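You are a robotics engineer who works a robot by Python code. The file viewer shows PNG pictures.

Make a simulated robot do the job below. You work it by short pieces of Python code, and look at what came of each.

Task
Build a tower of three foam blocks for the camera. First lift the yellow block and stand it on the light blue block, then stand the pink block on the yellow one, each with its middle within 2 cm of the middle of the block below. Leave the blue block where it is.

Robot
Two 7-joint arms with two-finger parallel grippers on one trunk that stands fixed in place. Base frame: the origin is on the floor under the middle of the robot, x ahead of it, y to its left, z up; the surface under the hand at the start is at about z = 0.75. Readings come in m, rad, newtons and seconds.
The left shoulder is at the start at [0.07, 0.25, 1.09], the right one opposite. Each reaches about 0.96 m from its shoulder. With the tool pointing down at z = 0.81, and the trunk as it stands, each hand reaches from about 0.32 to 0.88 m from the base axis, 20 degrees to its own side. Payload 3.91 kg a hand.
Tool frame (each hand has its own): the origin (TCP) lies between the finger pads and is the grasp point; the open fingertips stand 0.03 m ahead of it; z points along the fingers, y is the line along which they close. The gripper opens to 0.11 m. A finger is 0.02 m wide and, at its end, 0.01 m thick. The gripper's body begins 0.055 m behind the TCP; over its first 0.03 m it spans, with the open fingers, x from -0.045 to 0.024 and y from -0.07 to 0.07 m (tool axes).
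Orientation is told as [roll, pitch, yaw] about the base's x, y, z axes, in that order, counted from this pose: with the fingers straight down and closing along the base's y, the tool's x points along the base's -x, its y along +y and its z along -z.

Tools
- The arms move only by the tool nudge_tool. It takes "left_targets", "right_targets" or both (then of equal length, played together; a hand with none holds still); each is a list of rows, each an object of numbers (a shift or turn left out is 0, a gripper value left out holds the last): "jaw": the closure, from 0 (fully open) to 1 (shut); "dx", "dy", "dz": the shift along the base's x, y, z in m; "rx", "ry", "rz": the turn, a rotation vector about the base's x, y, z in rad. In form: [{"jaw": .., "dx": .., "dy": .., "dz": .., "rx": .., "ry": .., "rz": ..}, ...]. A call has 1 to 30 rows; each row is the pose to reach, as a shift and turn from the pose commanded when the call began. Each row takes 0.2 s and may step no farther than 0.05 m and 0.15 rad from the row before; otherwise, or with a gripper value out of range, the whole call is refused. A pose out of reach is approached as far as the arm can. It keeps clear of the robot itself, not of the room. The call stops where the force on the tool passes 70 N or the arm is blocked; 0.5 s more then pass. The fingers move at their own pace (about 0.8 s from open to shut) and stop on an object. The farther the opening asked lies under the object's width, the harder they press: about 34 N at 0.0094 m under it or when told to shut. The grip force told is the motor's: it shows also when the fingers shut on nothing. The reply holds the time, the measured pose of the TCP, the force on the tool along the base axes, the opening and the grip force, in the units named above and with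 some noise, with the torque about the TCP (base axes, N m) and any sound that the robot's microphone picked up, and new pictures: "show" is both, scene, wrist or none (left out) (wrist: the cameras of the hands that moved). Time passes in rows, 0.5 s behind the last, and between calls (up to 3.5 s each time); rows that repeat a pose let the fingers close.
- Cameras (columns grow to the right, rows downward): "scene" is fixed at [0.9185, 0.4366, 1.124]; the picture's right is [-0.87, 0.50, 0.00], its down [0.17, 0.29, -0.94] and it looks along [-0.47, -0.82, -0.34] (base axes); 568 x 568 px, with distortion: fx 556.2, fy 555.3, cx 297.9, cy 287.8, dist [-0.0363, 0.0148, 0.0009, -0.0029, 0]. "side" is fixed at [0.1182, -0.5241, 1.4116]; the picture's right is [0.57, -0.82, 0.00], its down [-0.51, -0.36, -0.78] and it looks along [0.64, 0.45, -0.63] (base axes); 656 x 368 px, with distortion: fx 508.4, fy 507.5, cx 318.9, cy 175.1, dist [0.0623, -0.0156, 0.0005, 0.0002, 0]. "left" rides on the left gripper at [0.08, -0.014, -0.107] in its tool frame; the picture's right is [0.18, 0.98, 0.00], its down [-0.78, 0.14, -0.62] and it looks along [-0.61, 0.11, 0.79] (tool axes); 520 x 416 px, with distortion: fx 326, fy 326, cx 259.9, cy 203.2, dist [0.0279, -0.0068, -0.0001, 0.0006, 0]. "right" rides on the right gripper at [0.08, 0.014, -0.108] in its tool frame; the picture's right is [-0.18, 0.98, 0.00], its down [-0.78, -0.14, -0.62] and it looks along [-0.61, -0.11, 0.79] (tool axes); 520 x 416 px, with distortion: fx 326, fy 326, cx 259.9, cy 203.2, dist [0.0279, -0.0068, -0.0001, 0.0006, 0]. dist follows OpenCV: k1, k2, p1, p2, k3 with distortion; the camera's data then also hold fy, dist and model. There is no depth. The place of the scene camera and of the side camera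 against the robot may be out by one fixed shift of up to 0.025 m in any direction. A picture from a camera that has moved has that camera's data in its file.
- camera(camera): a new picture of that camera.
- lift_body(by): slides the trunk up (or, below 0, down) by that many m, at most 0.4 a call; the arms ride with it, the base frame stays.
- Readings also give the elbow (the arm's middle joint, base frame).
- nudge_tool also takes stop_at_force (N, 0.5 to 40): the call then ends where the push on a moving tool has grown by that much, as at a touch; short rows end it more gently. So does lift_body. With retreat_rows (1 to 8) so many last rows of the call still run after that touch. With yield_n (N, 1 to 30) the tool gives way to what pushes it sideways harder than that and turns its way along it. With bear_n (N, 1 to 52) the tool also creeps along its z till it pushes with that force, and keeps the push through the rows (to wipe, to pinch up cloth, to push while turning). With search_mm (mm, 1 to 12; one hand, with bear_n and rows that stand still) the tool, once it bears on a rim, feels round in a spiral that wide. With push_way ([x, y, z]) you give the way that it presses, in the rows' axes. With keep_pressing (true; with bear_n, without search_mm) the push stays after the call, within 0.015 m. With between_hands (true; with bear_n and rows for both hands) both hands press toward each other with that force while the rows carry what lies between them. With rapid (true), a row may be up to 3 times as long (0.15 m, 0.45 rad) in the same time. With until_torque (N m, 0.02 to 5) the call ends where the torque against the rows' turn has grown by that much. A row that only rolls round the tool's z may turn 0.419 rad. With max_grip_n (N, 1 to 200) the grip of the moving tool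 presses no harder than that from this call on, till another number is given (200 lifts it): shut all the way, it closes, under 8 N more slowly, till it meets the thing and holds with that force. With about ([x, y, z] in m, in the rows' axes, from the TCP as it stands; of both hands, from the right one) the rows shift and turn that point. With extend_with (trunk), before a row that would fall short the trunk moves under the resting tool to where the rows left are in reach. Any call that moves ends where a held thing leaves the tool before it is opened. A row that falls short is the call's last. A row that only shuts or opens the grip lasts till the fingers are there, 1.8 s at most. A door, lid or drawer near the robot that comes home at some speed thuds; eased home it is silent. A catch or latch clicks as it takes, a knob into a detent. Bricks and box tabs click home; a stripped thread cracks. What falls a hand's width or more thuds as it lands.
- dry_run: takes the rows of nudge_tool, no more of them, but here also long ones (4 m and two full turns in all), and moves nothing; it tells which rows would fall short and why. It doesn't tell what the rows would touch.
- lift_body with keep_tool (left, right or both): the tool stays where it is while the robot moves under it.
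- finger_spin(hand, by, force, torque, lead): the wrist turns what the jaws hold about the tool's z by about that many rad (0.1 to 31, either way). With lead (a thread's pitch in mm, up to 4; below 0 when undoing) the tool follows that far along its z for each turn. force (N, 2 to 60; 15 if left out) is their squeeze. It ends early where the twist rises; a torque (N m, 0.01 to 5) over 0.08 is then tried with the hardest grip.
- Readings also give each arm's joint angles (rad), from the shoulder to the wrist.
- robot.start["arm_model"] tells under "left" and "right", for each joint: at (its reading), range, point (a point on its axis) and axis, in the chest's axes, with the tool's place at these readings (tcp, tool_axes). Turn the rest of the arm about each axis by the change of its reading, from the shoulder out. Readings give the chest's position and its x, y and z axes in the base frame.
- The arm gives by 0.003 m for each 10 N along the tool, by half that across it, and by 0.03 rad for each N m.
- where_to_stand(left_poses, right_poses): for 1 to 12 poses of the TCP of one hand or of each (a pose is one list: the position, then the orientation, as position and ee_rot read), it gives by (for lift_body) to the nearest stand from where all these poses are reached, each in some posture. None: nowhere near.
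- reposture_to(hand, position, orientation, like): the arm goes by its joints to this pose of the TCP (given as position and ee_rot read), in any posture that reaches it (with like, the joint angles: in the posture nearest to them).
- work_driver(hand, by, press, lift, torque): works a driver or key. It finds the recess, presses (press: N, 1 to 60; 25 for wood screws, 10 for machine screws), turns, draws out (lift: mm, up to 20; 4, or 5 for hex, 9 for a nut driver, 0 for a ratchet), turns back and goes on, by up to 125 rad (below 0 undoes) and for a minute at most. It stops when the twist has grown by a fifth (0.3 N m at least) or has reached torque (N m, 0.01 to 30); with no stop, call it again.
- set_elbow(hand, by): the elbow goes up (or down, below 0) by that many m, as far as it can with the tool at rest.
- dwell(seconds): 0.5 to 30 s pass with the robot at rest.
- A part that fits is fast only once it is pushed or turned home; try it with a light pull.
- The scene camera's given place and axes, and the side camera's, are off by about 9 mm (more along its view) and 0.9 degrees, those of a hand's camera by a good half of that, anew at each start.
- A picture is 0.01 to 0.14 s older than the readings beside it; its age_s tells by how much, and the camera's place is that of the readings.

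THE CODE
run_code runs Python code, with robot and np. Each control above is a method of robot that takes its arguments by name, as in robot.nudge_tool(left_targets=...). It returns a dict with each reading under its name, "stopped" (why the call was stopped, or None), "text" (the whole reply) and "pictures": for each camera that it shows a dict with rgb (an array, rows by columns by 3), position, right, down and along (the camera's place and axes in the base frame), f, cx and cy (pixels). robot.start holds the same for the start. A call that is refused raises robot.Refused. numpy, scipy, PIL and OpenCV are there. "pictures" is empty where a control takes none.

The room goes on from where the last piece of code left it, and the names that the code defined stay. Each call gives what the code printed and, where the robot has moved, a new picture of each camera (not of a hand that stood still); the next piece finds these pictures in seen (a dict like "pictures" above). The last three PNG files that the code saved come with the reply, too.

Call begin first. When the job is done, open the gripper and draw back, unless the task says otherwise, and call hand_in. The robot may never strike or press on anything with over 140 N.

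Request:
begin()

```text
The code runs in /workdir/runs/start0.
t: 0.0
left_position: [0.5733, 0.0699, 1.0444]
left_ee_rot: [0.003, 0.002, 0.001]
left_force: [-0.3, -0.1, 0.0]
left_moment: [-0.01, 0.01, -0.02]
left_grip_width: 0.1101
left_grip_force: 0.0
left_joint angles: [1.538, 0.393, -1.14, 1.656, 1.573, -1.988, 1.26]
left_elbow: [0.4453, 0.3846, 1.0862]
right_position: [0.522, -0.4931, 1.0698]
right_ee_rot: [0.001, -0.002, -0.002]
right_force: [-0.6, -0.1, 0.7]
right_moment: [-0.02, 0.01, 0.01]
right_grip_width: 0.1099
right_grip_force: 0.1
right_joint angles: [-0.33, 2.142, 0.337, 1.705, 2.096, -1.457, 0.297]
right_elbow: [0.1586, -0.5843, 1.2959]
trunk travel left (down, up): [-0.525, 0.415]
chest position: [0.0039, -0.0011, 1.0892]
chest axes: [[1.0, 0.0, -0.0037], [0.0, 1.0, 0.0013], [0.0037, -0.0013, 1.0]]
at 0 s; pictures: scene, right, left, side
```

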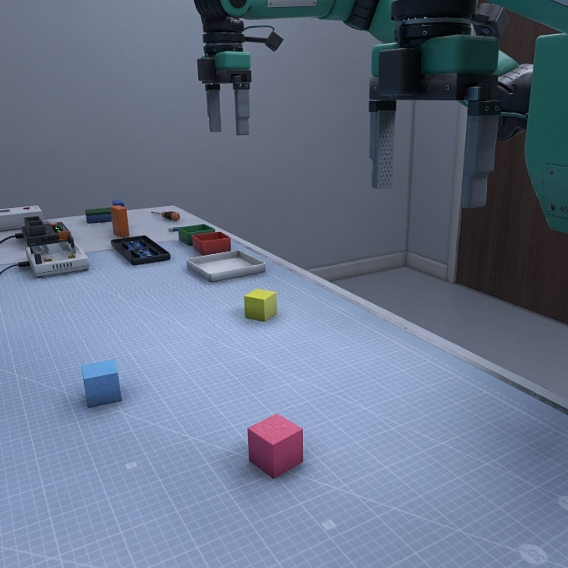

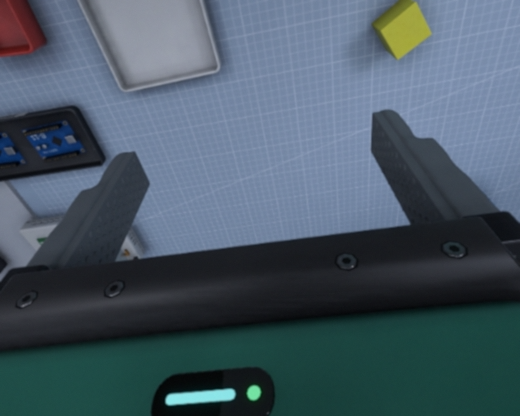

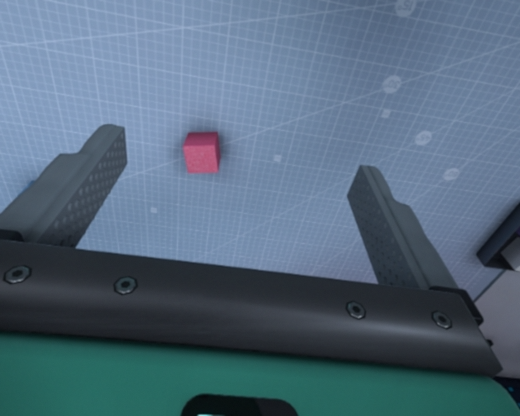

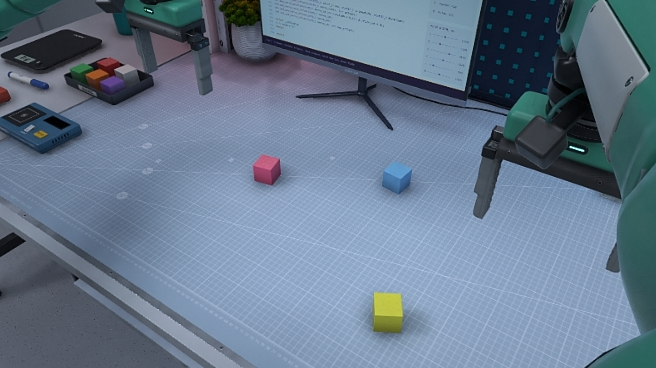

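```python
import cv2
from PIL import Image
S=robot.start
print(S.keys())
for k,p in S['pictures'].items():
    print(k,{a:(b if a!='rgb' else b.shape) for a,b in p.items()})
def up(p,name,box=None,s=2):
    im=p['rgb']
    if box: im=im[box[1]:box[3],box[0]:box[2]]
    im=cv2.resize(im,None,fx=s,fy=s,interpolation=cv2.INTER_CUBIC)
    Image.fromarray(im).save(name)
up(S['pictures']['scene'],'a.png',s=2)
up(S['pictures']['side'],'b.png',s=2)
print(S['arm_model'])
```

```text
dict_keys(['stopped', 'text', 't', 'left_position', 'left_ee_rot', 'left_force', 'left_moment', 'left_grip_width', 'left_grip_force', 'left_joint angles', 'left_elbow', 'right_position', 'right_ee_rot', 'right_force', 'right_moment', 'right_grip_width', 'right_grip_force', 'right_joint angles', 'right_elbow', 'trunk travel left (down, up)', 'chest position', 'chest axes', 'pictures', 'arm_model'])
scene {'position': array([0.9185, 0.4366, 1.124 ]), 'right': array([-0.8682,  0.4963,  0.    ]), 'down': array([ 0.1674,  0.2929, -0.9414]), 'along': array([-0.4672, -0.8173, -0.3374]), 'f': 556.2, 'cx': 297.9, 'cy': 287.8, 'fy': 555.3, 'dist': array([-0.0363,  0.0148,  0.0009, -0.0029,  0.    ]), 'model': 'radial', 'age_s': 0.108, 'rgb': (568, 568, 3)}
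right {'position': array([ 0.4412, -0.4796,  1.1757]), 'right': array([1.787e-01, 9.839e-01, 1.000e-04]), 'down': array([ 0.7751, -0.1409,  0.6158]), 'along': array([ 0.6059, -0.11  , -0.7879]), 'f': 326.0, 'cx': 259.9, 'cy': 203.2, 'fy': 326.0, 'dist': array([ 0.0279, -0.0068, -0.0001,  0.0006,  0.    ]), 'model': 'radial', 'age_s': 0.114, 'rgb': (416, 520, 3)}
left {'position': array([0.4927, 0.0528, 1.1527]), 'right': array([-0.1787,  0.9839,  0.0019]), 'down': array([0.7766, 0.1398, 0.6143]), 'along': array([ 0.6041,  0.1112, -0.7891]), 'f': 326.0, 'cx': 259.9, 'cy': 203.2, 'fy': 326.0, 'dist': array([ 0.0279, -0.0068, -0.0001,  0.0006,  0.    ]), 'model': 'radial', 'age_s': 0.105, 'rgb': (416, 520, 3)}
side {'position': array([ 0.1182, -0.5241,  1.4116]), 'right': array([ 0.5726, -0.8199,  0.    ]), 'down': array([-0.5149, -0.3596, -0.7782]), 'along': array([ 0.638 ,  0.4456, -0.628 ]), 'f': 508.4, 'cx': 318.9, 'cy': 175.1, 'fy': 507.5, 'dist': array([ 0.0623, -0.0156,  0.0005,  0.0002,  0.    ]), 'model': 'radial', 'age_s': 0.12, 'rgb': (368, 656, 3)}
{'left': {'at': [1.53781, 0.39218, -1.14022, 1.65702, 1.57324, -1.9888, 1.2596], 'range': [[-1.15192, 2.96706], [-0.40143, 2.56563], [-2.56563, 2.56563], [0.03491, 2.51327], [-2.86234, 2.86234], [-2.00713, 2.00713], [-3.00197, 3.00197]], 'point': [[0.066, 0.1758, 0.0003], [0.066, 0.2514, 0.0003], [0.1768, 0.2973, -0.0031], [0.4426, 0.3875, -0.0026], [0.4946, 0.2908, 0.046], [0.5647, 0.0722, 0.1489], [0.5651, 0.0721, 0.0939]], 'axis': [[0.0, -1.0, 0.0013], [0.0293, 0.0013, 0.9996], [-0.9237, -0.3822, 0.0276], [0.1329, -0.3869, -0.9125], [-0.2785, 0.869, -0.409], [-0.9515, -0.3076, -0.0055], [-0.0063, 0.0016, 1.0]], 'slides': [False, False, False, False, False, False, False], 'tcp': [0.5659, 0.0719, -0.0411], 'tool_axes':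 [[-1.0, -0.0014, -0.0063], [-0.0014, 1.0, -0.0016], [0.0063, -0.0016, -1.0]]}, 'right': {'at': [-0.32969, 2.14117, 0.33737, 1.70449, 2.09684, -1.45787, 0.29618], 'range': [[-1.15192, 2.96706], [-0.40143, 2.56563], [-2.56563, 2.56563], [0.03491, 2.51327], [-2.86234, 2.86234], [-2.00713, 2.00713], [-3.00197, 3.00197]], 'point': [[0.066, -0.173, 0.0008], [0.066, -0.2486, 0.0009], [0.0867, -0.3495, 0.0624], [0.1548, -0.5814, 0.2052], [0.2735, -0.5634, 0.2026], [0.5129, -0.4906, 0.1758], [0.5132, -0.4907, 0.1208]], 'axis': [[0.0, -1.0, 0.0013], [-0.9473, 0.0004, 0.3203], [0.1729, -0.841, 0.5126], [-0.0591, 0.5107, 0.8578], [0.9513, 0.2892, -0.1066], [0.2913, -0.9566, 0.0042], [0.007, -0.0023, -1.0]], 'slides': [False, False, False, False, False, False, False], 'tcp': [0.5142, -0.491, -0.0142], 'tool_axes': [[-1.0, 0.0005, -0.007], [0.0005, 1.0, -0.0022], [0.007, -0.0023, -1.0]]}}
at 0 s; pictures: a.png, b.png
```

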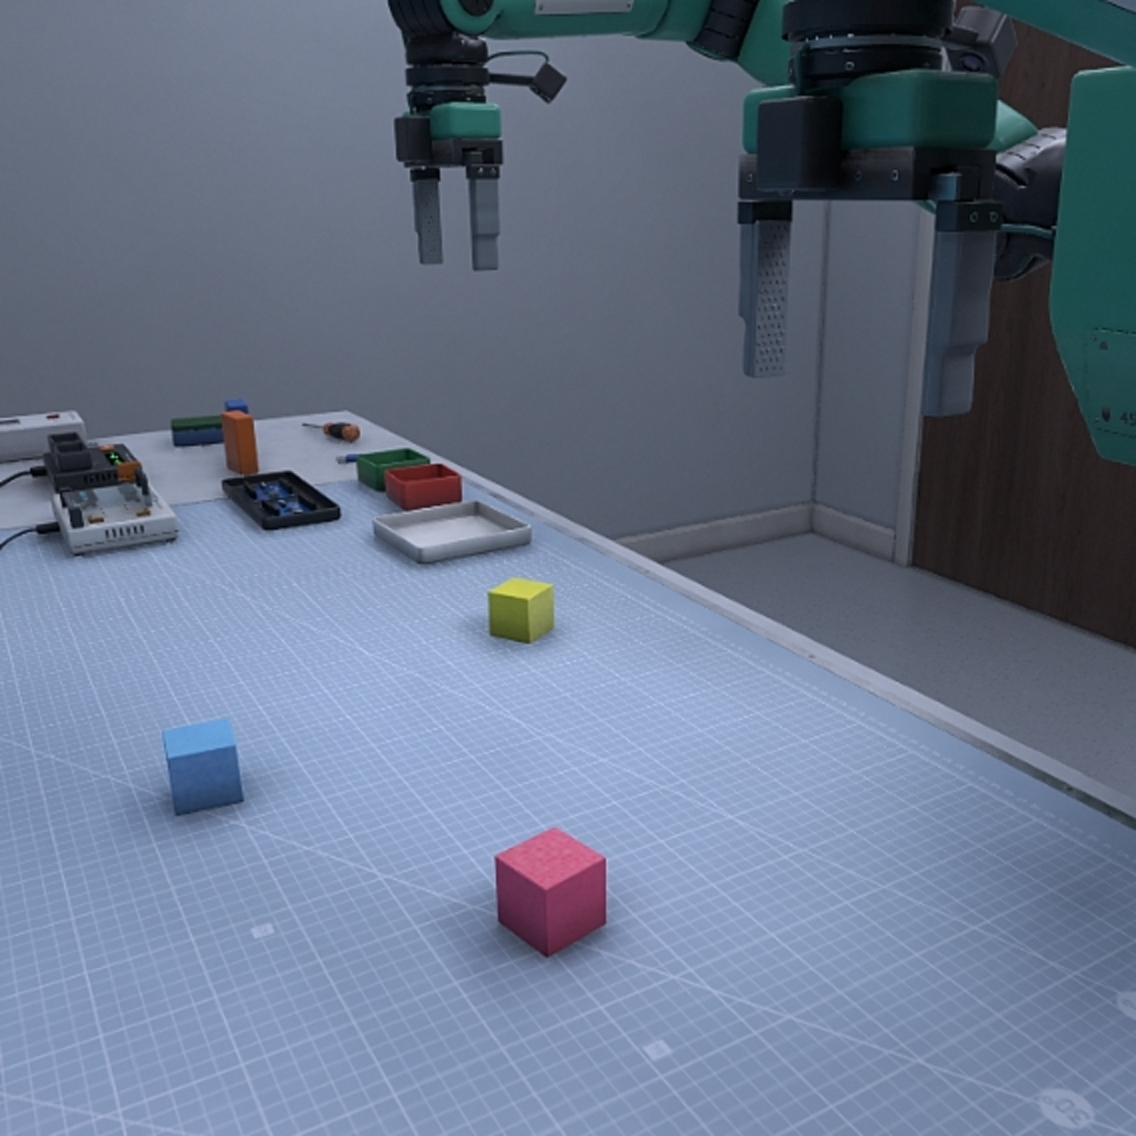

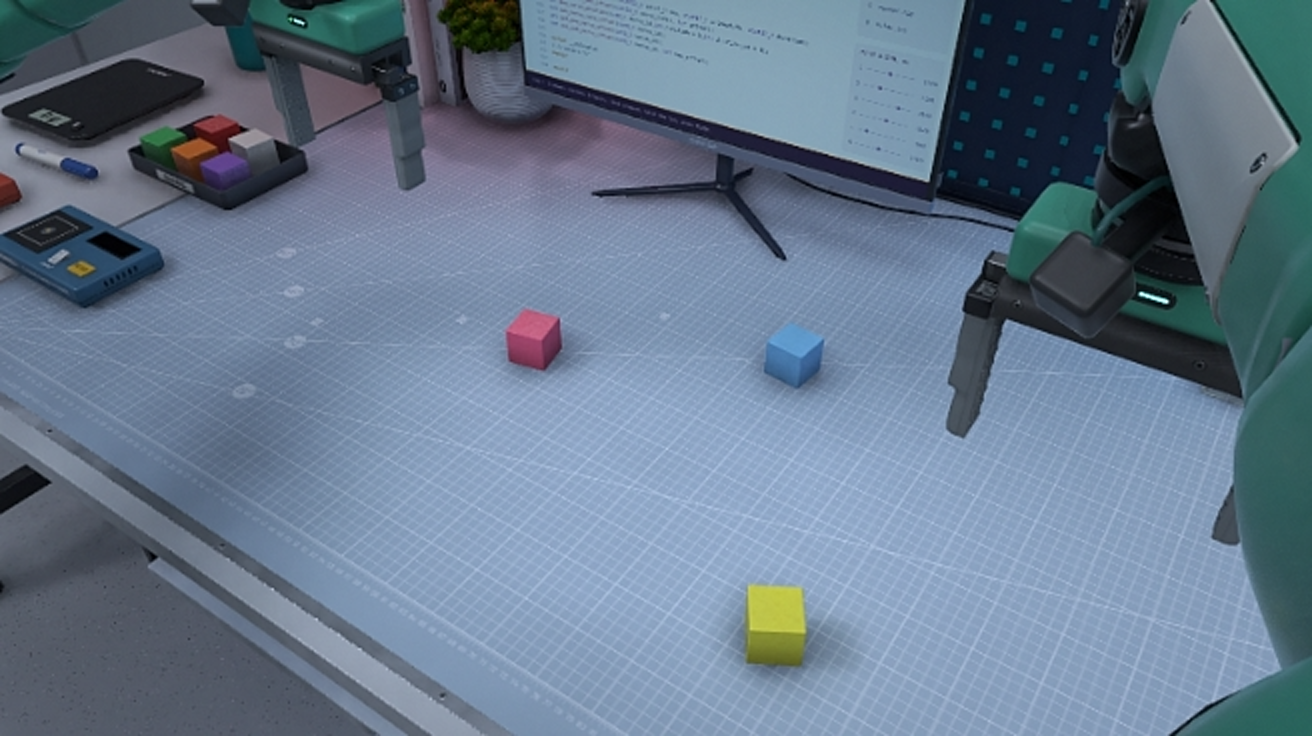

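```python
def K(p): return np.array([[p['f'],0,p['cx']],[0,p.get('fy',p['f']),p['cy']],[0,0,1.]])
def Rm(p): return np.array([p['right'],p['down'],p['along']])
def ray(p,u,v):
    n=cv2.undistortPoints(np.array([[[u,v]]],float),K(p),np.array(p['dist'],float))[0,0]
    d=Rm(p).T@np.array([n[0],n[1],1]); return np.array(p['position']),d/np.linalg.norm(d)
def onz(p,u,v,z):
    o,d=ray(p,u,v); return o+d*(z-o[2])/d[2]
def proj(p,X):
    X=np.atleast_2d(X).astype(float)
    c=(X-np.array(p['position']))@Rm(p).T
    return cv2.projectPoints(c,np.zeros(3),np.zeros(3),K(p),np.array(p['dist'],float))[0][:,0]
def tri(rs):
    A=np.zeros((3,3));b=np.zeros(3)
    for o,d in rs:
        M=np.eye(3)-np.outer(d,d);A+=M;b+=M@o
    X=np.linalg.solve(A,b)
    return X,[np.linalg.norm(np.cross(X-o,d)) for o,d in rs]
P=S['pictures']
print('yellow',tri([ray(P['scene'],260.5,304.5),ray(P['side'],388,312),ray(P['right'],402,28)]))
print('pink',tri([ray(P['scene'],275.5,445),ray(P['side'],267,169.5),ray(P['left'],201.5,152)]))
print('blue',tri([ray(P['scene'],101.5,383),ray(P['side'],397,177.5)]))
z=0.795
print('yellow top side',[onz(P['side'],u/2,v/2,z).round(4) for u,v in [(749,585),(803,587),(806,630),(747,628)]])
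print('pink top scene',[onz(P['scene'],u/2,v/2,z).round(4) for u,v in [(496,857),(555,827),(606,852),(547,887)]])
print('blue top scene',[onz(P['scene'],u/2,v/2,z).round(4) for u,v in [(163,730),(229,719),(237,745),(167,758)]])
```

```text
yellow (array([ 0.54242246, -0.34513488,  0.78649479]), [np.float64(0.002330619391302941), np.float64(0.006094813628125035), np.float64(0.006501312516711725)])
pink (array([0.7057845 , 0.01552582, 0.78700979]), [np.float64(0.0019573857973864167), np.float64(0.003192036387004523), np.float64(0.001560844104077918)])
blue (array([ 0.83109594, -0.2082201 ,  0.78517268]), [np.float64(0.003285084253180341), np.float64(0.0032850842531805917)])
yellow top side [array([ 0.5626, -0.3152,  0.795 ]), array([ 0.5842, -0.349 ,  0.795 ]), array([ 0.5515, -0.3684,  0.795 ]), array([ 0.5287, -0.3331,  0.795 ])]
pink top scene [array([ 0.7204, -0.013 ,  0.795 ]), array([ 0.681 , -0.0228,  0.795 ]), array([0.6691, 0.0112, 0.795 ]), array([0.7096, 0.0229, 0.795 ])]
blue top scene [array([ 0.8445, -0.2445,  0.795 ]), array([ 0.8046, -0.2393,  0.795 ]), array([ 0.8082, -0.2012,  0.795 ]), array([ 0.8488, -0.2054,  0.795 ])]
at 0 s; pictures: none, as the robot has not moved
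```

```python
from scipy.spatial.transform import Rotation as Rot
last=S
cmd={h:[np.array(S[h+'_position'],float),Rot.from_euler('xyz',S[h+'_ee_rot'])] for h in('left','right')}
def rows_to(h,pos=None,rpy=None,step=0.03,rstep=0.1,jaw=None,hold=1,ease=True):
    p0,r0=cmd[h]
    p1=p0 if pos is None else np.array(pos,float)
    r1=r0 if rpy is None else Rot.from_euler('xyz',rpy)
    d=p1-p0; rv=(r1*r0.inv()).as_rotvec()
    k=1.5 if ease else 1
    n=int(max(1,np.ceil(k*np.linalg.norm(d)/step),np.ceil(k*np.linalg.norm(rv)/rstep)))
    rows=[]
    for i in list(range(1,n+1))+[n]*hold:
        s=i/n
        if ease: s=3*s*s-2*s**3
        r=dict(zip(['dx','dy','dz','rx','ry','rz'],map(float,np.r_[d*s,rv*s])))
        if jaw is not None: r['jaw']=jaw
        rows.append(r)
    return rows,p1,r1
def brief(r,h):
    print('t',r['t'],'stopped',r['stopped'],h,r[h+'_position'],r[h+'_ee_rot'],'F',r[h+'_force'],'w',r[h+'_grip_width'],'gf',r[h+'_grip_force'])
def go(h,pos=None,rpy=None,step=0.04,rstep=0.12,jaw=None,hold=1,ease=True,**kw):
    global last
    rows,p1,r1=rows_to(h,pos,rpy,step,rstep,jaw,hold,ease)
    r=robot.nudge_tool(**{h+'_targets':rows},**kw)
    last=r
    if r['stopped'] or np.linalg.norm(np.array(r[h+'_position'])-p1)>0.006:
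        print(r['text'])
        cmd[h]=[np.array(r[h+'_position'],float),Rot.from_euler('xyz',r[h+'_ee_rot'])]
    else: cmd[h]=[p1,r1]
    brief(r,h)
    return r
def dry(h,wps):
    p0,r0=cmd[h]; rows=[]
    for pos,rpy in wps:
        rv=(Rot.from_euler('xyz',rpy)*r0.inv()).as_rotvec()
        rows.append(dict(zip(['dx','dy','dz','rx','ry','rz'],map(float,np.r_[np.array(pos)-p0,rv]))))
    print(robot.dry_run(**{h+'_targets':rows})['text'])
dry('right',[([0.54,-0.345,0.92],[0,0,0.55]),([0.54,-0.345,0.79],[0,0,0.55]),([0.54,-0.345,0.92],[0,0,0.55]),([0.83,-0.21,0.92],[0,0,-0.1]),([0.83,-0.21,0.83],[0,0,-0.1]),([0.83,-0.21,0.97],[0,0,-0.1]),([0.706,0.016,0.97],[0,0,0.27]),([0.706,0.016,0.79],[0,0,0.27])])
dry('left',[([0.55,0.32,1.05],[0,0,0])])
print(onz(P['side'],392,129,0.765),onz(P['side'],297,96,0.765),onz(P['side'],362,94,0.78))
```

```text
right hand would fall short: row 4, 5, 6, 7, 8 (row 4: joint 1, 2 at its end (1 is at the shoulder); short by 0.147 m and 0.297 rad; another posture of the arm reaches the last pose; with extend_with the robot looks for a place from which the rows are in reach)
every row is in reach
[ 1.00776887 -0.10588595  0.765     ] [1.00288905 0.16073321 0.765     ] [1.08163046 0.01941329 0.78      ]
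at 0 s; pictures: scene, side
```

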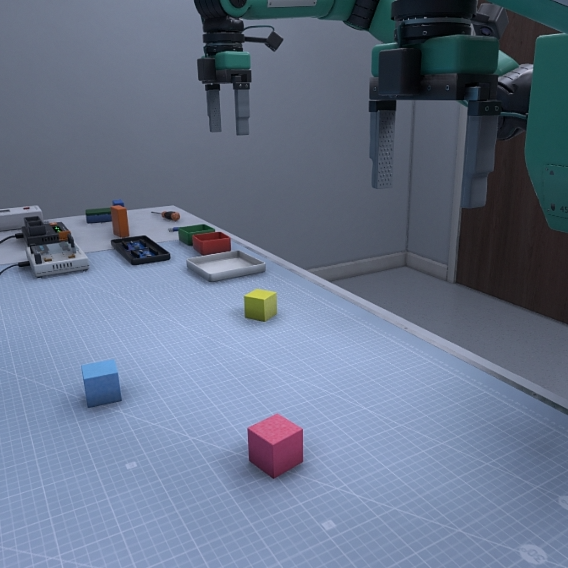

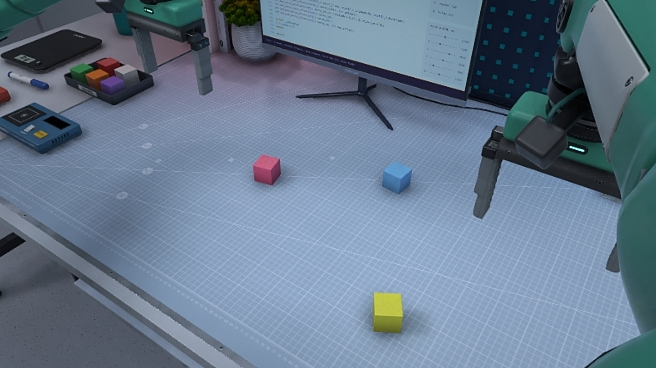

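```python
from scipy.optimize import least_squares
AM=S['arm_model']
def fk(h,q,chest=None):
    m=AM[h]; R=np.eye(3); t=np.zeros(3); pts=[]
    for i in range(7):
        p=np.array(m['point'][i]); a=np.array(m['axis'][i]); a=a/np.linalg.norm(a)
        pts.append(R@p+t)
        Ri=Rot.from_rotvec(a*(q[i]-m['at'][i])).as_matrix()
        t=R@(p-Ri@p)+t; R=R@Ri
    C=np.array(S['chest axes']).T; c=np.array(S['chest position'] if chest is None else chest)
    return C@(R@np.array(m['tcp'])+t)+c, C@R@np.array(m['tool_axes']).T, np.array(pts)@C.T+c
R0=np.diag([-1.,1,-1])
def ik(h,pos,rpy,q0,w=0.002,chest=None):
    rg=np.array(AM[h]['range']); Rt=Rot.from_euler('xyz',rpy).as_matrix()@R0
    def f(q):
        p,R,_=fk(h,q,chest)
        return np.r_[p-pos,0.3*Rot.from_matrix(R@Rt.T).as_rotvec(),w*(q-q0)]
    s=least_squares(f,np.clip(q0,rg[:,0]+.02,rg[:,1]-.02),bounds=(rg[:,0]+.01,rg[:,1]-.01))
    return s.x,np.linalg.norm(s.fun[:6])
print(fk('right',S['right_joint angles'])[0],fk('left',S['left_joint angles'])[0])
rng=np.random.default_rng(0); rg=np.array(AM['right']['range'])
for pos,rpy in [([0.83,-0.21,0.84],[0,0,-0.1]),([0.54,-0.345,0.79],[0,0,0.55]),([0.706,0.016,0.79],[0,0,0.27])]:
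    print(pos)
    for i in range(14):
        q,e=ik('right',np.array(pos),rpy,rng.uniform(rg[:,0],rg[:,1]),w=1e-4)
        if e<0.002: print(q.round(2),'elbow',fk('right',q)[2][3].round(2),'margin',np.minimum(q-rg[:,0],rg[:,1]-q).min().round(2))
```

```text
[ 0.51816338 -0.49201319  1.07229164] [0.57017294 0.07123701 1.04626186]
[0.83, -0.21, 0.84]
[ 1.61  0.09 -2.27  0.39  2.24 -1.37  0.31] elbow [ 0.47 -0.27  1.09] margin 0.29
[ 1.65 -0.16  2.56  0.39 -2.52 -1.33  0.04] elbow [ 0.47 -0.2   1.1 ] margin 0.01
[ 1.51 -0.24  1.65  0.39 -1.64 -1.48 -0.05] elbow [ 0.46 -0.18  1.06] margin 0.16
[ 1.42  0.12 -1.18  0.39 -1.97  1.57 -2.8 ] elbow [ 0.47 -0.28  1.04] margin 0.2
[ 1.45  0.13 -1.34  0.39 -1.82  1.54 -2.79] elbow [ 0.47 -0.28  1.05] margin 0.21
[ 1.32  0.01 -0.33  0.39  0.32 -1.68  0.21] elbow [ 0.46 -0.25  1.01] margin 0.32
[ 1.33  0.03 -0.46  0.39  0.45 -1.67  0.24] elbow [ 0.46 -0.25  1.01] margin 0.33
[ 1.35  0.06 -0.65  0.39  0.65 -1.65  0.27] elbow [ 0.46 -0.26  1.02] margin 0.35
[0.54, -0.345, 0.79]
[ 0.6   0.82 -0.54  1.86  1.02 -1.91  0.07] elbow [ 0.24 -0.53  0.87] margin 0.1
[ 0.54  0.73 -0.41  1.86  0.93 -2.    0.  ] elbow [ 0.24 -0.51  0.84] margin 0.01
[ 0.54  0.73 -0.41  1.86  0.93 -2.    0.  ] elbow [ 0.24 -0.51  0.84] margin 0.01
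[ 2.02 -0.39  2.49  1.86  1.28  0.79  1.44] elbow [ 0.41 -0.11  1.24] margin 0.01
[0.706, 0.016, 0.79]
[ 0.95 -0.19 -0.49  0.98  0.31 -1.9   0.28] elbow [ 0.4  -0.16  0.88] margin 0.1
[ 1.5   0.07 -1.78  0.98  1.63 -1.35  0.64] elbow [ 0.47 -0.26  1.06] margin 0.47
[ 1.38  0.08 -1.54  0.98  1.4  -1.48  0.64] elbow [ 0.46 -0.26  1.02] margin 0.48
[ 1.51  0.07 -1.8   0.98 -1.49  1.34 -2.5 ] elbow [ 0.47 -0.26  1.06] margin 0.47
[ 1.53  0.06 -1.83  0.98 -1.46  1.33 -2.5 ] elbow [ 0.47 -0.26  1.07] margin 0.47
at 0 s; pictures: none, as the robot has not moved
```

```python
q=np.array([1.5,0.07,-1.78,0.98,1.63,-1.35,0.64])
for pos,rpy in [([0.70,-0.25,1.0],[0,0,0]),([0.54,-0.345,0.95],[0,0,0.55]),([0.54,-0.345,0.79],[0,0,0.55]),([0.83,-0.21,0.93],[0,0,-0.1]),([0.83,-0.21,0.83],[0,0,-0.1]),([0.845,-0.21,0.83],[0,0,-0.1]),([0.83,-0.21,0.98],[0,0,-0.1]),([0.83,-0.21,0.87],[0,-0.25,-0.1]),([0.706,0.016,0.79],[0,0,0.27])]:
    q1,e=ik('right',np.array(pos),rpy,q)
    print(pos,q1.round(2),round(e,4),fk('right',q1)[2][3].round(2))
q0=np.array(S['right_joint angles'])
q1,e=ik('right',np.array([0.62,-0.40,1.05]),[0,0,0],q)
print(q1.round(2),e)
for s in np.linspace(0,1,11):
    p,R,pts=fk('right',q0+(q1-q0)*s); print(round(s,1),p.round(2),R[:,2].round(2),pts[3].round(2))
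print(robot.where_to_stand(right_poses=[[0.83,-0.21,0.83,0,0,-0.1],[0.83,-0.21,0.96,0,0,-0.1],[0.54,-0.345,0.79,0,0,0.55],[0.706,0.016,0.79,0,0,0.27]])['text'])
```

```text
[0.7, -0.25, 1.0] [ 1.81  0.62 -1.7   1.3   1.75 -1.63  0.67] 0.0 [ 0.4  -0.46  1.17]
[0.54, -0.345, 0.95] [ 1.77  1.09 -1.68  1.9   1.68 -1.6   0.25] 0.0 [ 0.27 -0.6   1.13]
[0.54, -0.345, 0.79] [ 1.57  1.06 -1.87  1.86  1.49 -1.29  0.26] 0.0 [ 0.28 -0.59  1.08]
[0.83, -0.21, 0.93] [ 1.64  0.15 -1.71  0.42  1.72 -1.58  0.37] 0.0001 [ 0.47 -0.29  1.11]
[0.83, -0.21, 0.83] [ 1.51  0.12 -1.72  0.37  1.7  -1.45  0.34] 0.0001 [ 0.47 -0.28  1.06]
[0.845, -0.21, 0.83] [ 1.49  0.   -1.71  0.11  1.7  -1.46  0.21] 0.0069 [ 0.47 -0.23  1.05]
[0.83, -0.21, 0.98] [ 1.7   0.11 -1.7   0.35  1.72 -1.65  0.33] 0.0001 [ 0.47 -0.28  1.14]
[0.83, -0.21, 0.87] [ 1.6   0.35 -1.77  0.87  1.57 -1.24  0.64] 0.0 [ 0.45 -0.37  1.1 ]
[0.706, 0.016, 0.79] [ 1.5   0.07 -1.78  0.98  1.63 -1.36  0.64] 0.0 [ 0.47 -0.26  1.06]
[ 1.9   0.97 -1.66  1.5   1.74 -1.77  0.54] 1.775878962304458e-05
0.0 [ 0.52 -0.49  1.07] [ 0. -0. -1.] [ 0.16 -0.58  1.29]
0.1 [ 0.48 -0.56  1.07] [ 0.04  0.05 -1.  ] [ 0.11 -0.61  1.26]
0.2 [ 0.46 -0.6   1.05] [ 0.07  0.12 -0.99] [ 0.07 -0.63  1.22]
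0.3 [ 0.45 -0.62  1.02] [ 0.08  0.2  -0.98] [ 0.06 -0.64  1.17]
0.4 [ 0.45 -0.61  0.98] [ 0.08  0.29 -0.95] [ 0.07 -0.65  1.13]
0.5 [ 0.47 -0.59  0.96] [ 0.06  0.35 -0.94] [ 0.09 -0.65  1.09]
0.6 [ 0.5  -0.55  0.94] [ 0.03  0.38 -0.93] [ 0.13 -0.64  1.06]
0.7 [ 0.54 -0.51  0.95] [-0.01  0.36 -0.93] [ 0.18 -0.63  1.06]
0.8 [ 0.57 -0.46  0.97] [-0.04  0.29 -0.96] [ 0.23 -0.62  1.08]
0.9 [ 0.6  -0.43  1.  ] [-0.03  0.17 -0.99] [ 0.27 -0.6   1.11]
1.0 [ 0.62 -0.4   1.05] [-0. -0. -1.] [ 0.3  -0.57  1.17]
by: None
at 0 s; pictures: scene, side
```

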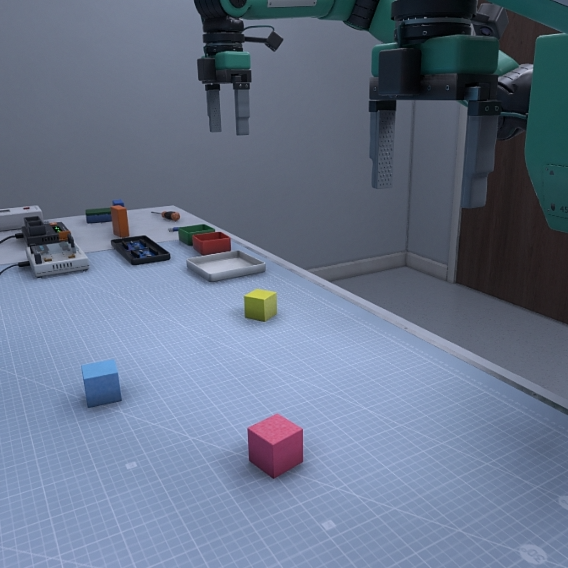

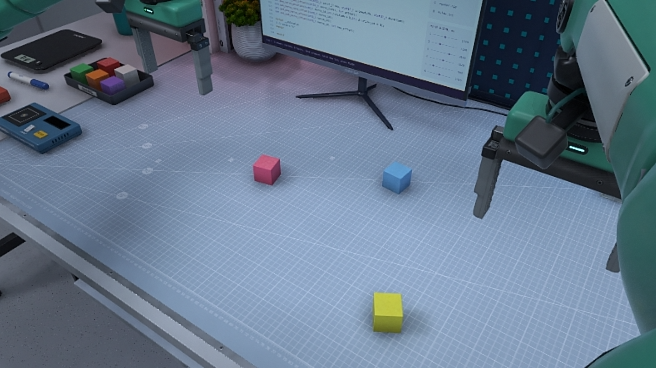

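```python
go('left',[0.55,0.32,1.05],[0,0,0])
try:
    r=robot.reposture_to(hand='right',position=[0.62,-0.40,1.05],orientation=[0,0,0],like=[float(x) for x in q1])
    print(r['text']); last=r
    cmd['right']=[np.array([0.62,-0.40,1.05]),Rot.identity()]
except robot.Refused as e: print('refused',e)
```

```text
t 3.0 stopped None left [0.5497, 0.3207, 1.0499] [0.001, 0.0, -0.001] F [-0.2, 0.5, -0.1] w 0.1101 gf 0.0
t: 9.2
left_position: [0.5495, 0.3209, 1.0498]
left_ee_rot: [-0.002, -0.001, 0.0]
left_force: [-0.6, 0.5, 0.0]
left_moment: [0.01, 0.0, 0.02]
left_grip_width: 0.1101
left_grip_force: 0.0
left_joint angles: [1.768, 1.0, -1.419, 1.82, 1.758, -1.848, 0.855]
left_elbow: [0.2957, 0.5769, 1.1391]
right_position: [0.6205, -0.4007, 1.0513]
right_ee_rot: [0.0, 0.006, 0.001]
right_force: [0.1, 0.3, 0.3]
right_moment: [-0.01, -0.06, 0.03]
right_grip_width: 0.1099
right_grip_force: 0.0
right_joint angles: [1.843, 0.981, -1.566, 1.515, 1.714, -1.81, 0.552]
right_elbow: [0.2978, -0.5704, 1.1512]
trunk travel left (down, up): [-0.525, 0.415]
chest position: [0.0042, -0.0001, 1.0887]
chest axes: [[1.0, 0.0, -0.0038], [0.0, 1.0, 0.0001], [0.0038, -0.0001, 1.0]]
at 9 s; pictures: scene, right, left, side
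```

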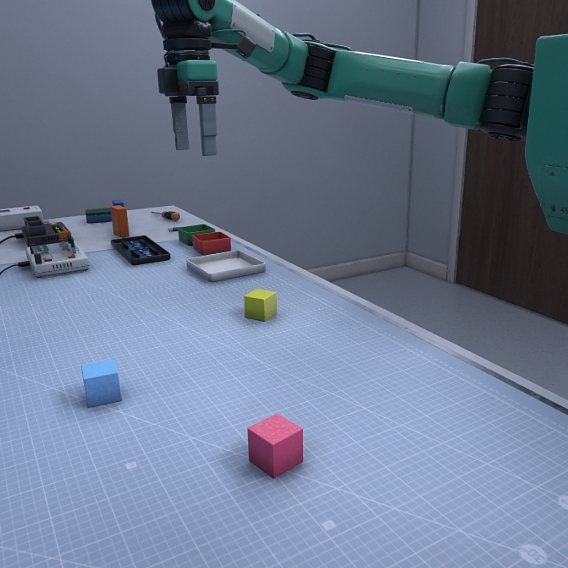

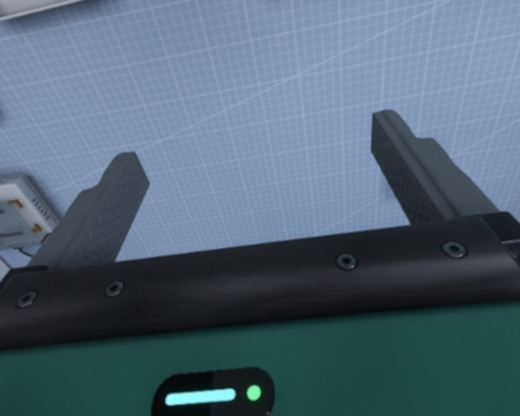

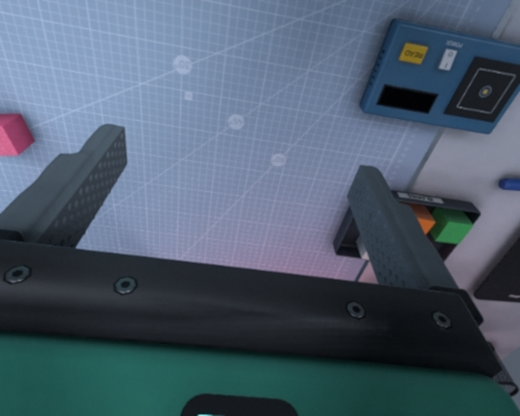

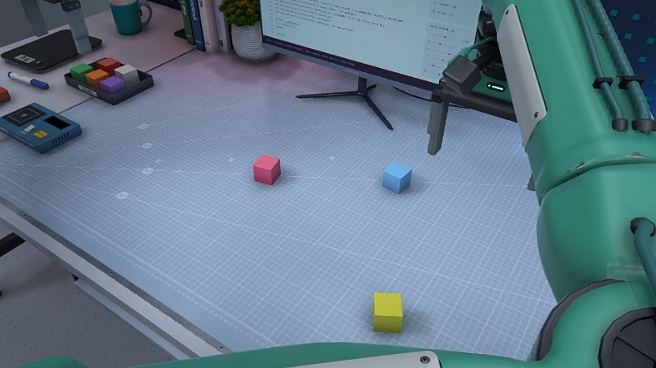

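```python
views={'blue':[],'yellow':[],'pink':[]}
def snap(cam='right'):
    return robot.camera(camera=cam)['pictures'][cam]
go('right',[0.74,-0.21,0.96],[0,-0.1,-0.1])
views['blue'].append(snap())
go('right',[0.815,-0.21,0.88],[0,-0.25,-0.1])
views['blue'].append(snap())
up(views['blue'][0],'a.png');up(views['blue'][1],'b.png')
print(last['right_joint angles'],last['chest position'])
```

```text
t 11.5 stopped None right [0.7416, -0.2091, 0.9591] [0.001, -0.096, -0.097] F [0.0, 0.6, -0.8] w 0.1099 gf 0.1
t 12.9 stopped None right [0.8145, -0.2098, 0.88] [-0.001, -0.25, -0.097] F [0.3, 1.1, -0.7] w 0.1099 gf 0.1
[1.557, 0.414, -1.623, 1.0, 1.429, -1.319, 0.707] [0.0061, 0.0003, 1.0942]
at 13 s; pictures: scene, right, side, a.png, b.png
```

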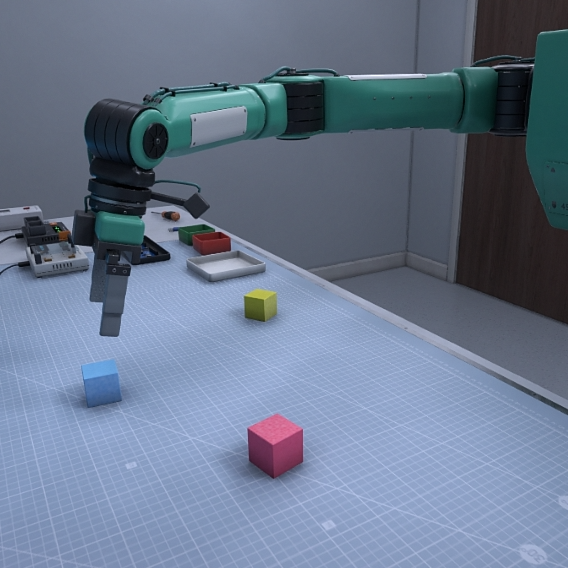

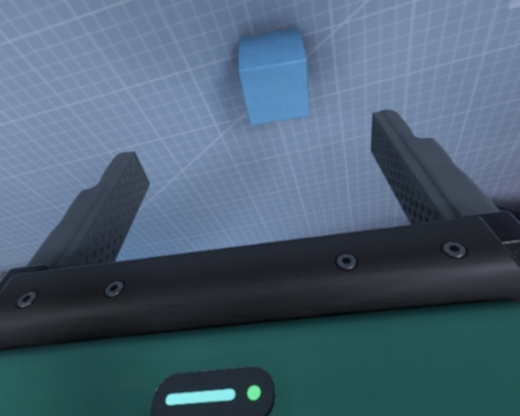

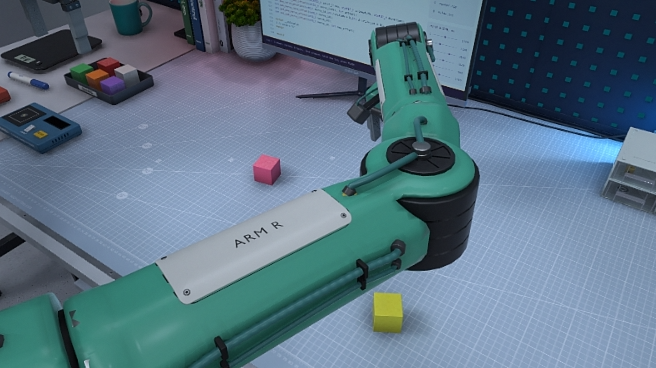

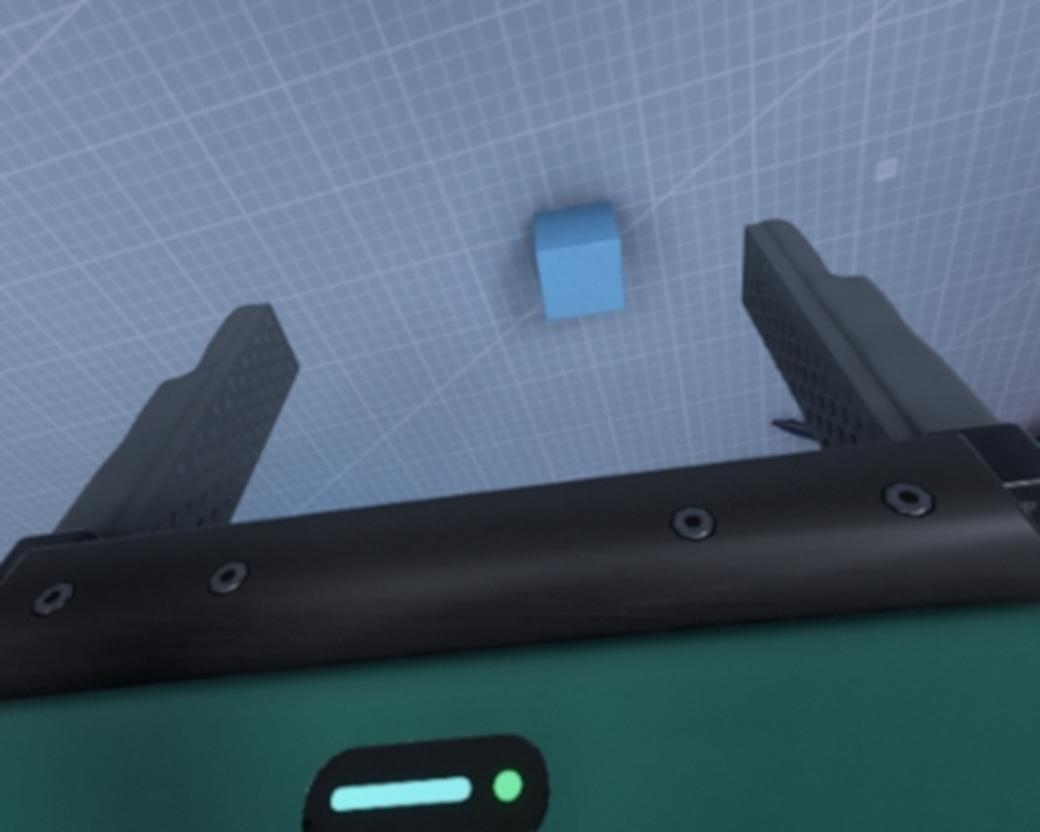

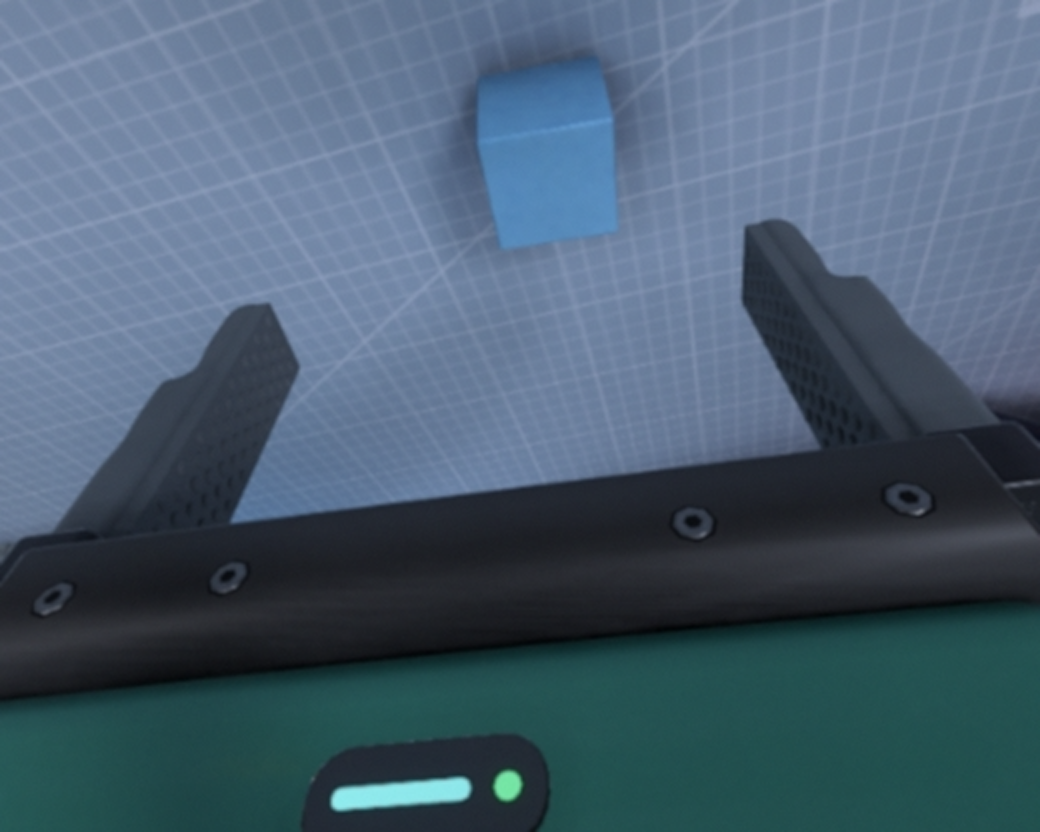

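```python
def corners(x,y,z0,yaw,s,hh=None):
    hh=s if hh is None else hh
    # near=-x local, picture-left=-y local
    L={'NL':(-1,-1),'NR':(-1,1),'FR':(1,1),'FL':(1,-1)}
    c,sn=np.cos(yaw),np.sin(yaw); out={}
    for k,(a,b) in L.items():
        p=np.array([x+s/2*(c*a-sn*b),y+s/2*(sn*a+c*b)])
        out['t'+k]=np.r_[p,z0+hh]; out['b'+k]=np.r_[p,z0]
    return out
def fitcube(obs,x0,sc=2):
    def f(v):
        C=corners(*v); r=[]
        for p,o in obs:
            for k,uv in o.items(): r+=list(proj(p,C[k])[0]-(np.array(uv)-(sc-1)/2)/sc)
        return np.array(r)
    s=least_squares(f,x0,x_scale=0.01); return s.x.round(4),np.sqrt(np.mean(s.fun**2)).round(2)
ob_blue=[(views['blue'][0],dict(tNL=(538,252),tNR=(620,238),tFR=(625,307),tFL=(547,320),bNL=(534,214),bNR=(611,201))),
(views['blue'][1],dict(tNL=(481,143),tNR=(613,118),tFR=(618,231),tFL=(502,250),bNL=(478,78),bNR=(599,57)))]
print(fitcube(ob_blue,[0.83,-0.21,0.765,-0.1,0.04]))
print(fitcube(ob_blue,[0.83,-0.21,0.765,-0.1,0.04,0.04]))
go('right',[0.76,-0.23,0.96],[0,-0.25,-0.1])
go('right',[0.47,-0.39,0.95],[0,-0.1,0.55])
views['yellow'].append(snap())
go('right',[0.525,-0.355,0.875],[0,-0.25,0.55])
views['yellow'].append(snap())
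up(views['yellow'][0],'a.png');up(views['yellow'][1],'b.png')
print(last['right_joint angles'],last['chest position'])
```

```text
(array([ 0.8383, -0.2004,  0.7314, -0.1153,  0.0412]), np.float64(1.15))
(array([ 0.8384, -0.2004,  0.7318, -0.1154,  0.0413,  0.0405]), np.float64(1.14))
t 14.2 stopped None right [0.7609, -0.2292, 0.9588] [0.0, -0.251, -0.097] F [0.5, -0.7, 0.0] w 0.1099 gf 0.2
t 17.8 stopped None right [0.4722, -0.3906, 0.949] [-0.001, -0.102, 0.549] F [-0.6, 0.3, 0.7] w 0.1099 gf 0.1
t 19.0 stopped None right [0.5237, -0.3531, 0.8736] [0.001, -0.247, 0.549] F [0.4, 0.2, 0.0] w 0.1099 gf 0.1
[1.546, 1.269, -1.648, 2.056, 1.454, -1.244, 0.255] [0.0039, 0.001, 1.0971]
at 19 s; pictures: scene, right, side, a.png, b.png
```

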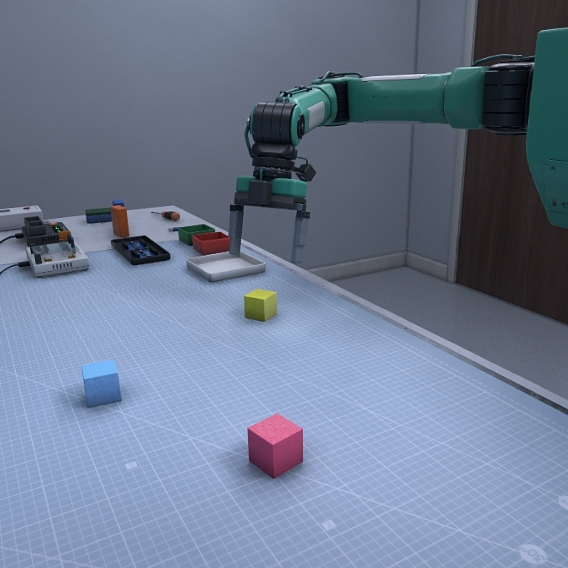

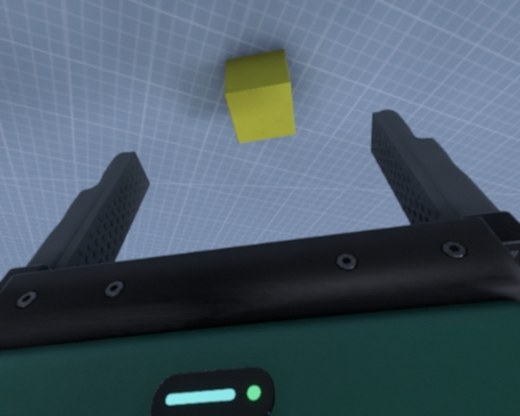

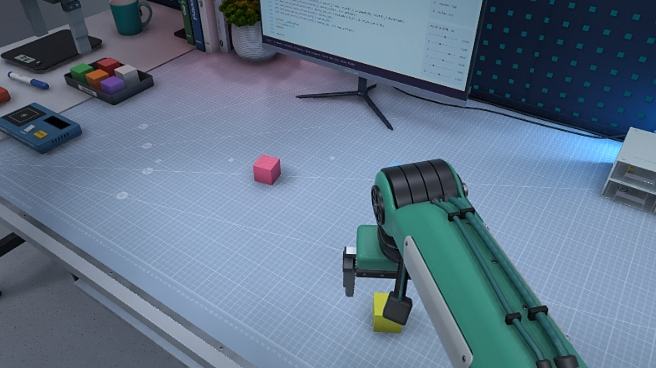

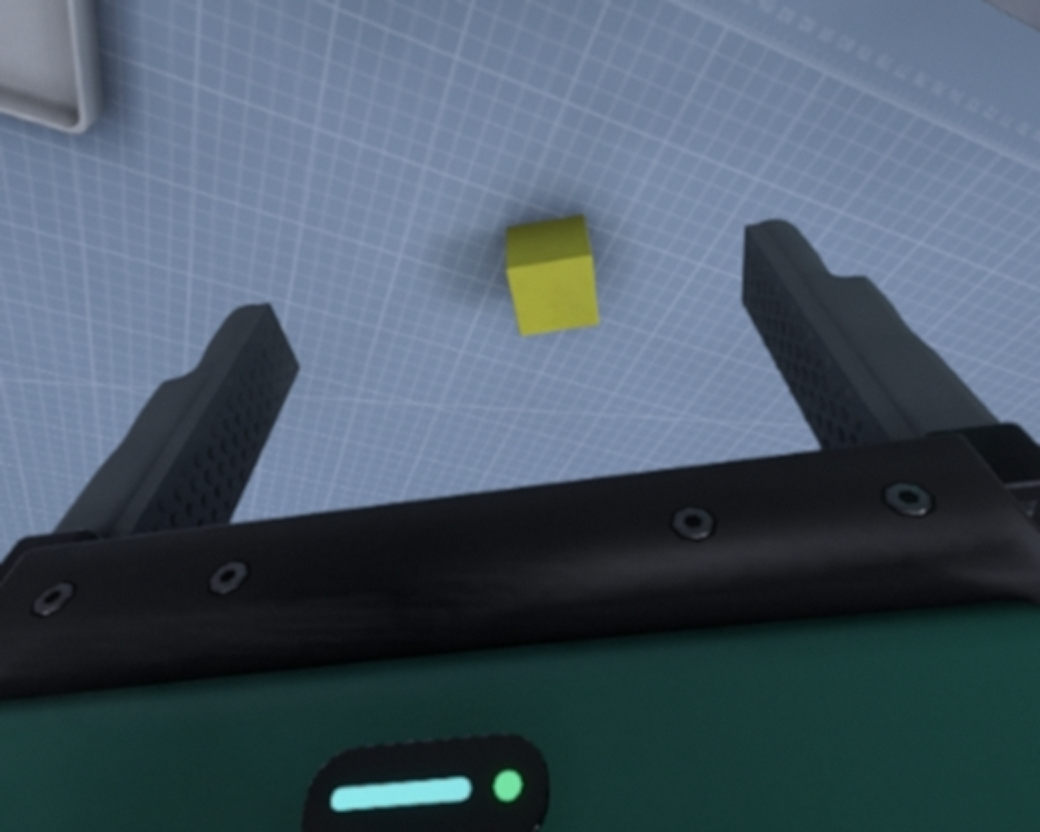

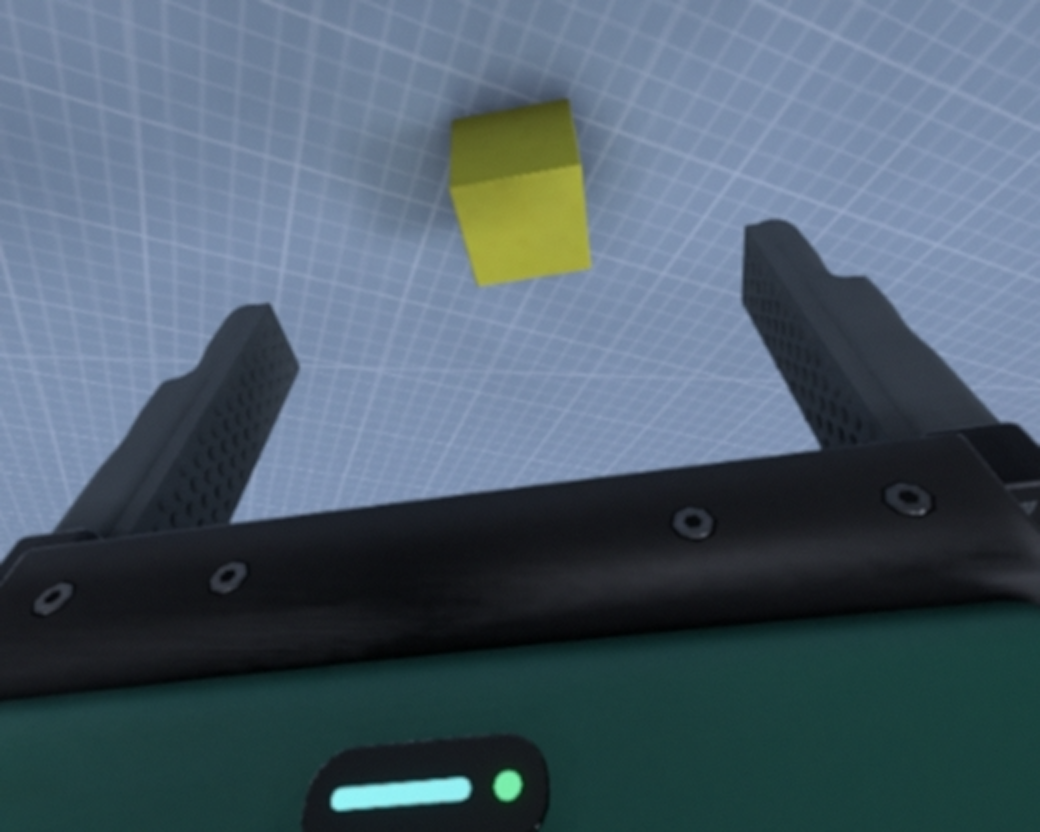

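```python
ob_yel=[(views['yellow'][0],dict(tNL=(507,268),tNR=(591,254),tFR=(599,323),tFL=(522,335),bNL=(507,229),bNR=(584,215))),
(views['yellow'][1],dict(tNL=(451,187),tNR=(581,165),tFR=(591,267),tFL=(479,286),bNL=(452,122),bNR=(569,98)))]
print(fitcube(ob_yel,[0.54,-0.34,0.75,0.55,0.04]))
go('right',[0.535,-0.325,0.88],[0,0,-1.02],hold=3)
views['yellow'].append(snap())
go('right',[0.59,-0.325,0.87],[0,0.2,0.55],hold=3)
views['yellow'].append(snap())
up(views['yellow'][2],'a.png');up(views['yellow'][3],'b.png')
print(last['right_joint angles'],last['chest position'])
```

```text
(array([ 0.5481, -0.3375,  0.7391,  0.5455,  0.04  ]), np.float64(0.53))
t 23.7 stopped None right [0.5355, -0.3257, 0.8806] [0.0, 0.002, -1.017] F [-0.2, 0.4, -0.7] w 0.1099 gf 0.1
t 28.4 stopped None right [0.5898, -0.3261, 0.8694] [-0.002, 0.201, 0.548] F [-1.0, -0.2, -0.6] w 0.1099 gf 0.0
[1.567, 0.881, -1.67, 1.649, 1.6, -1.663, 0.22] [0.0052, -0.0006, 1.0988]
at 28 s; pictures: scene, right, side, a.png, b.png
```

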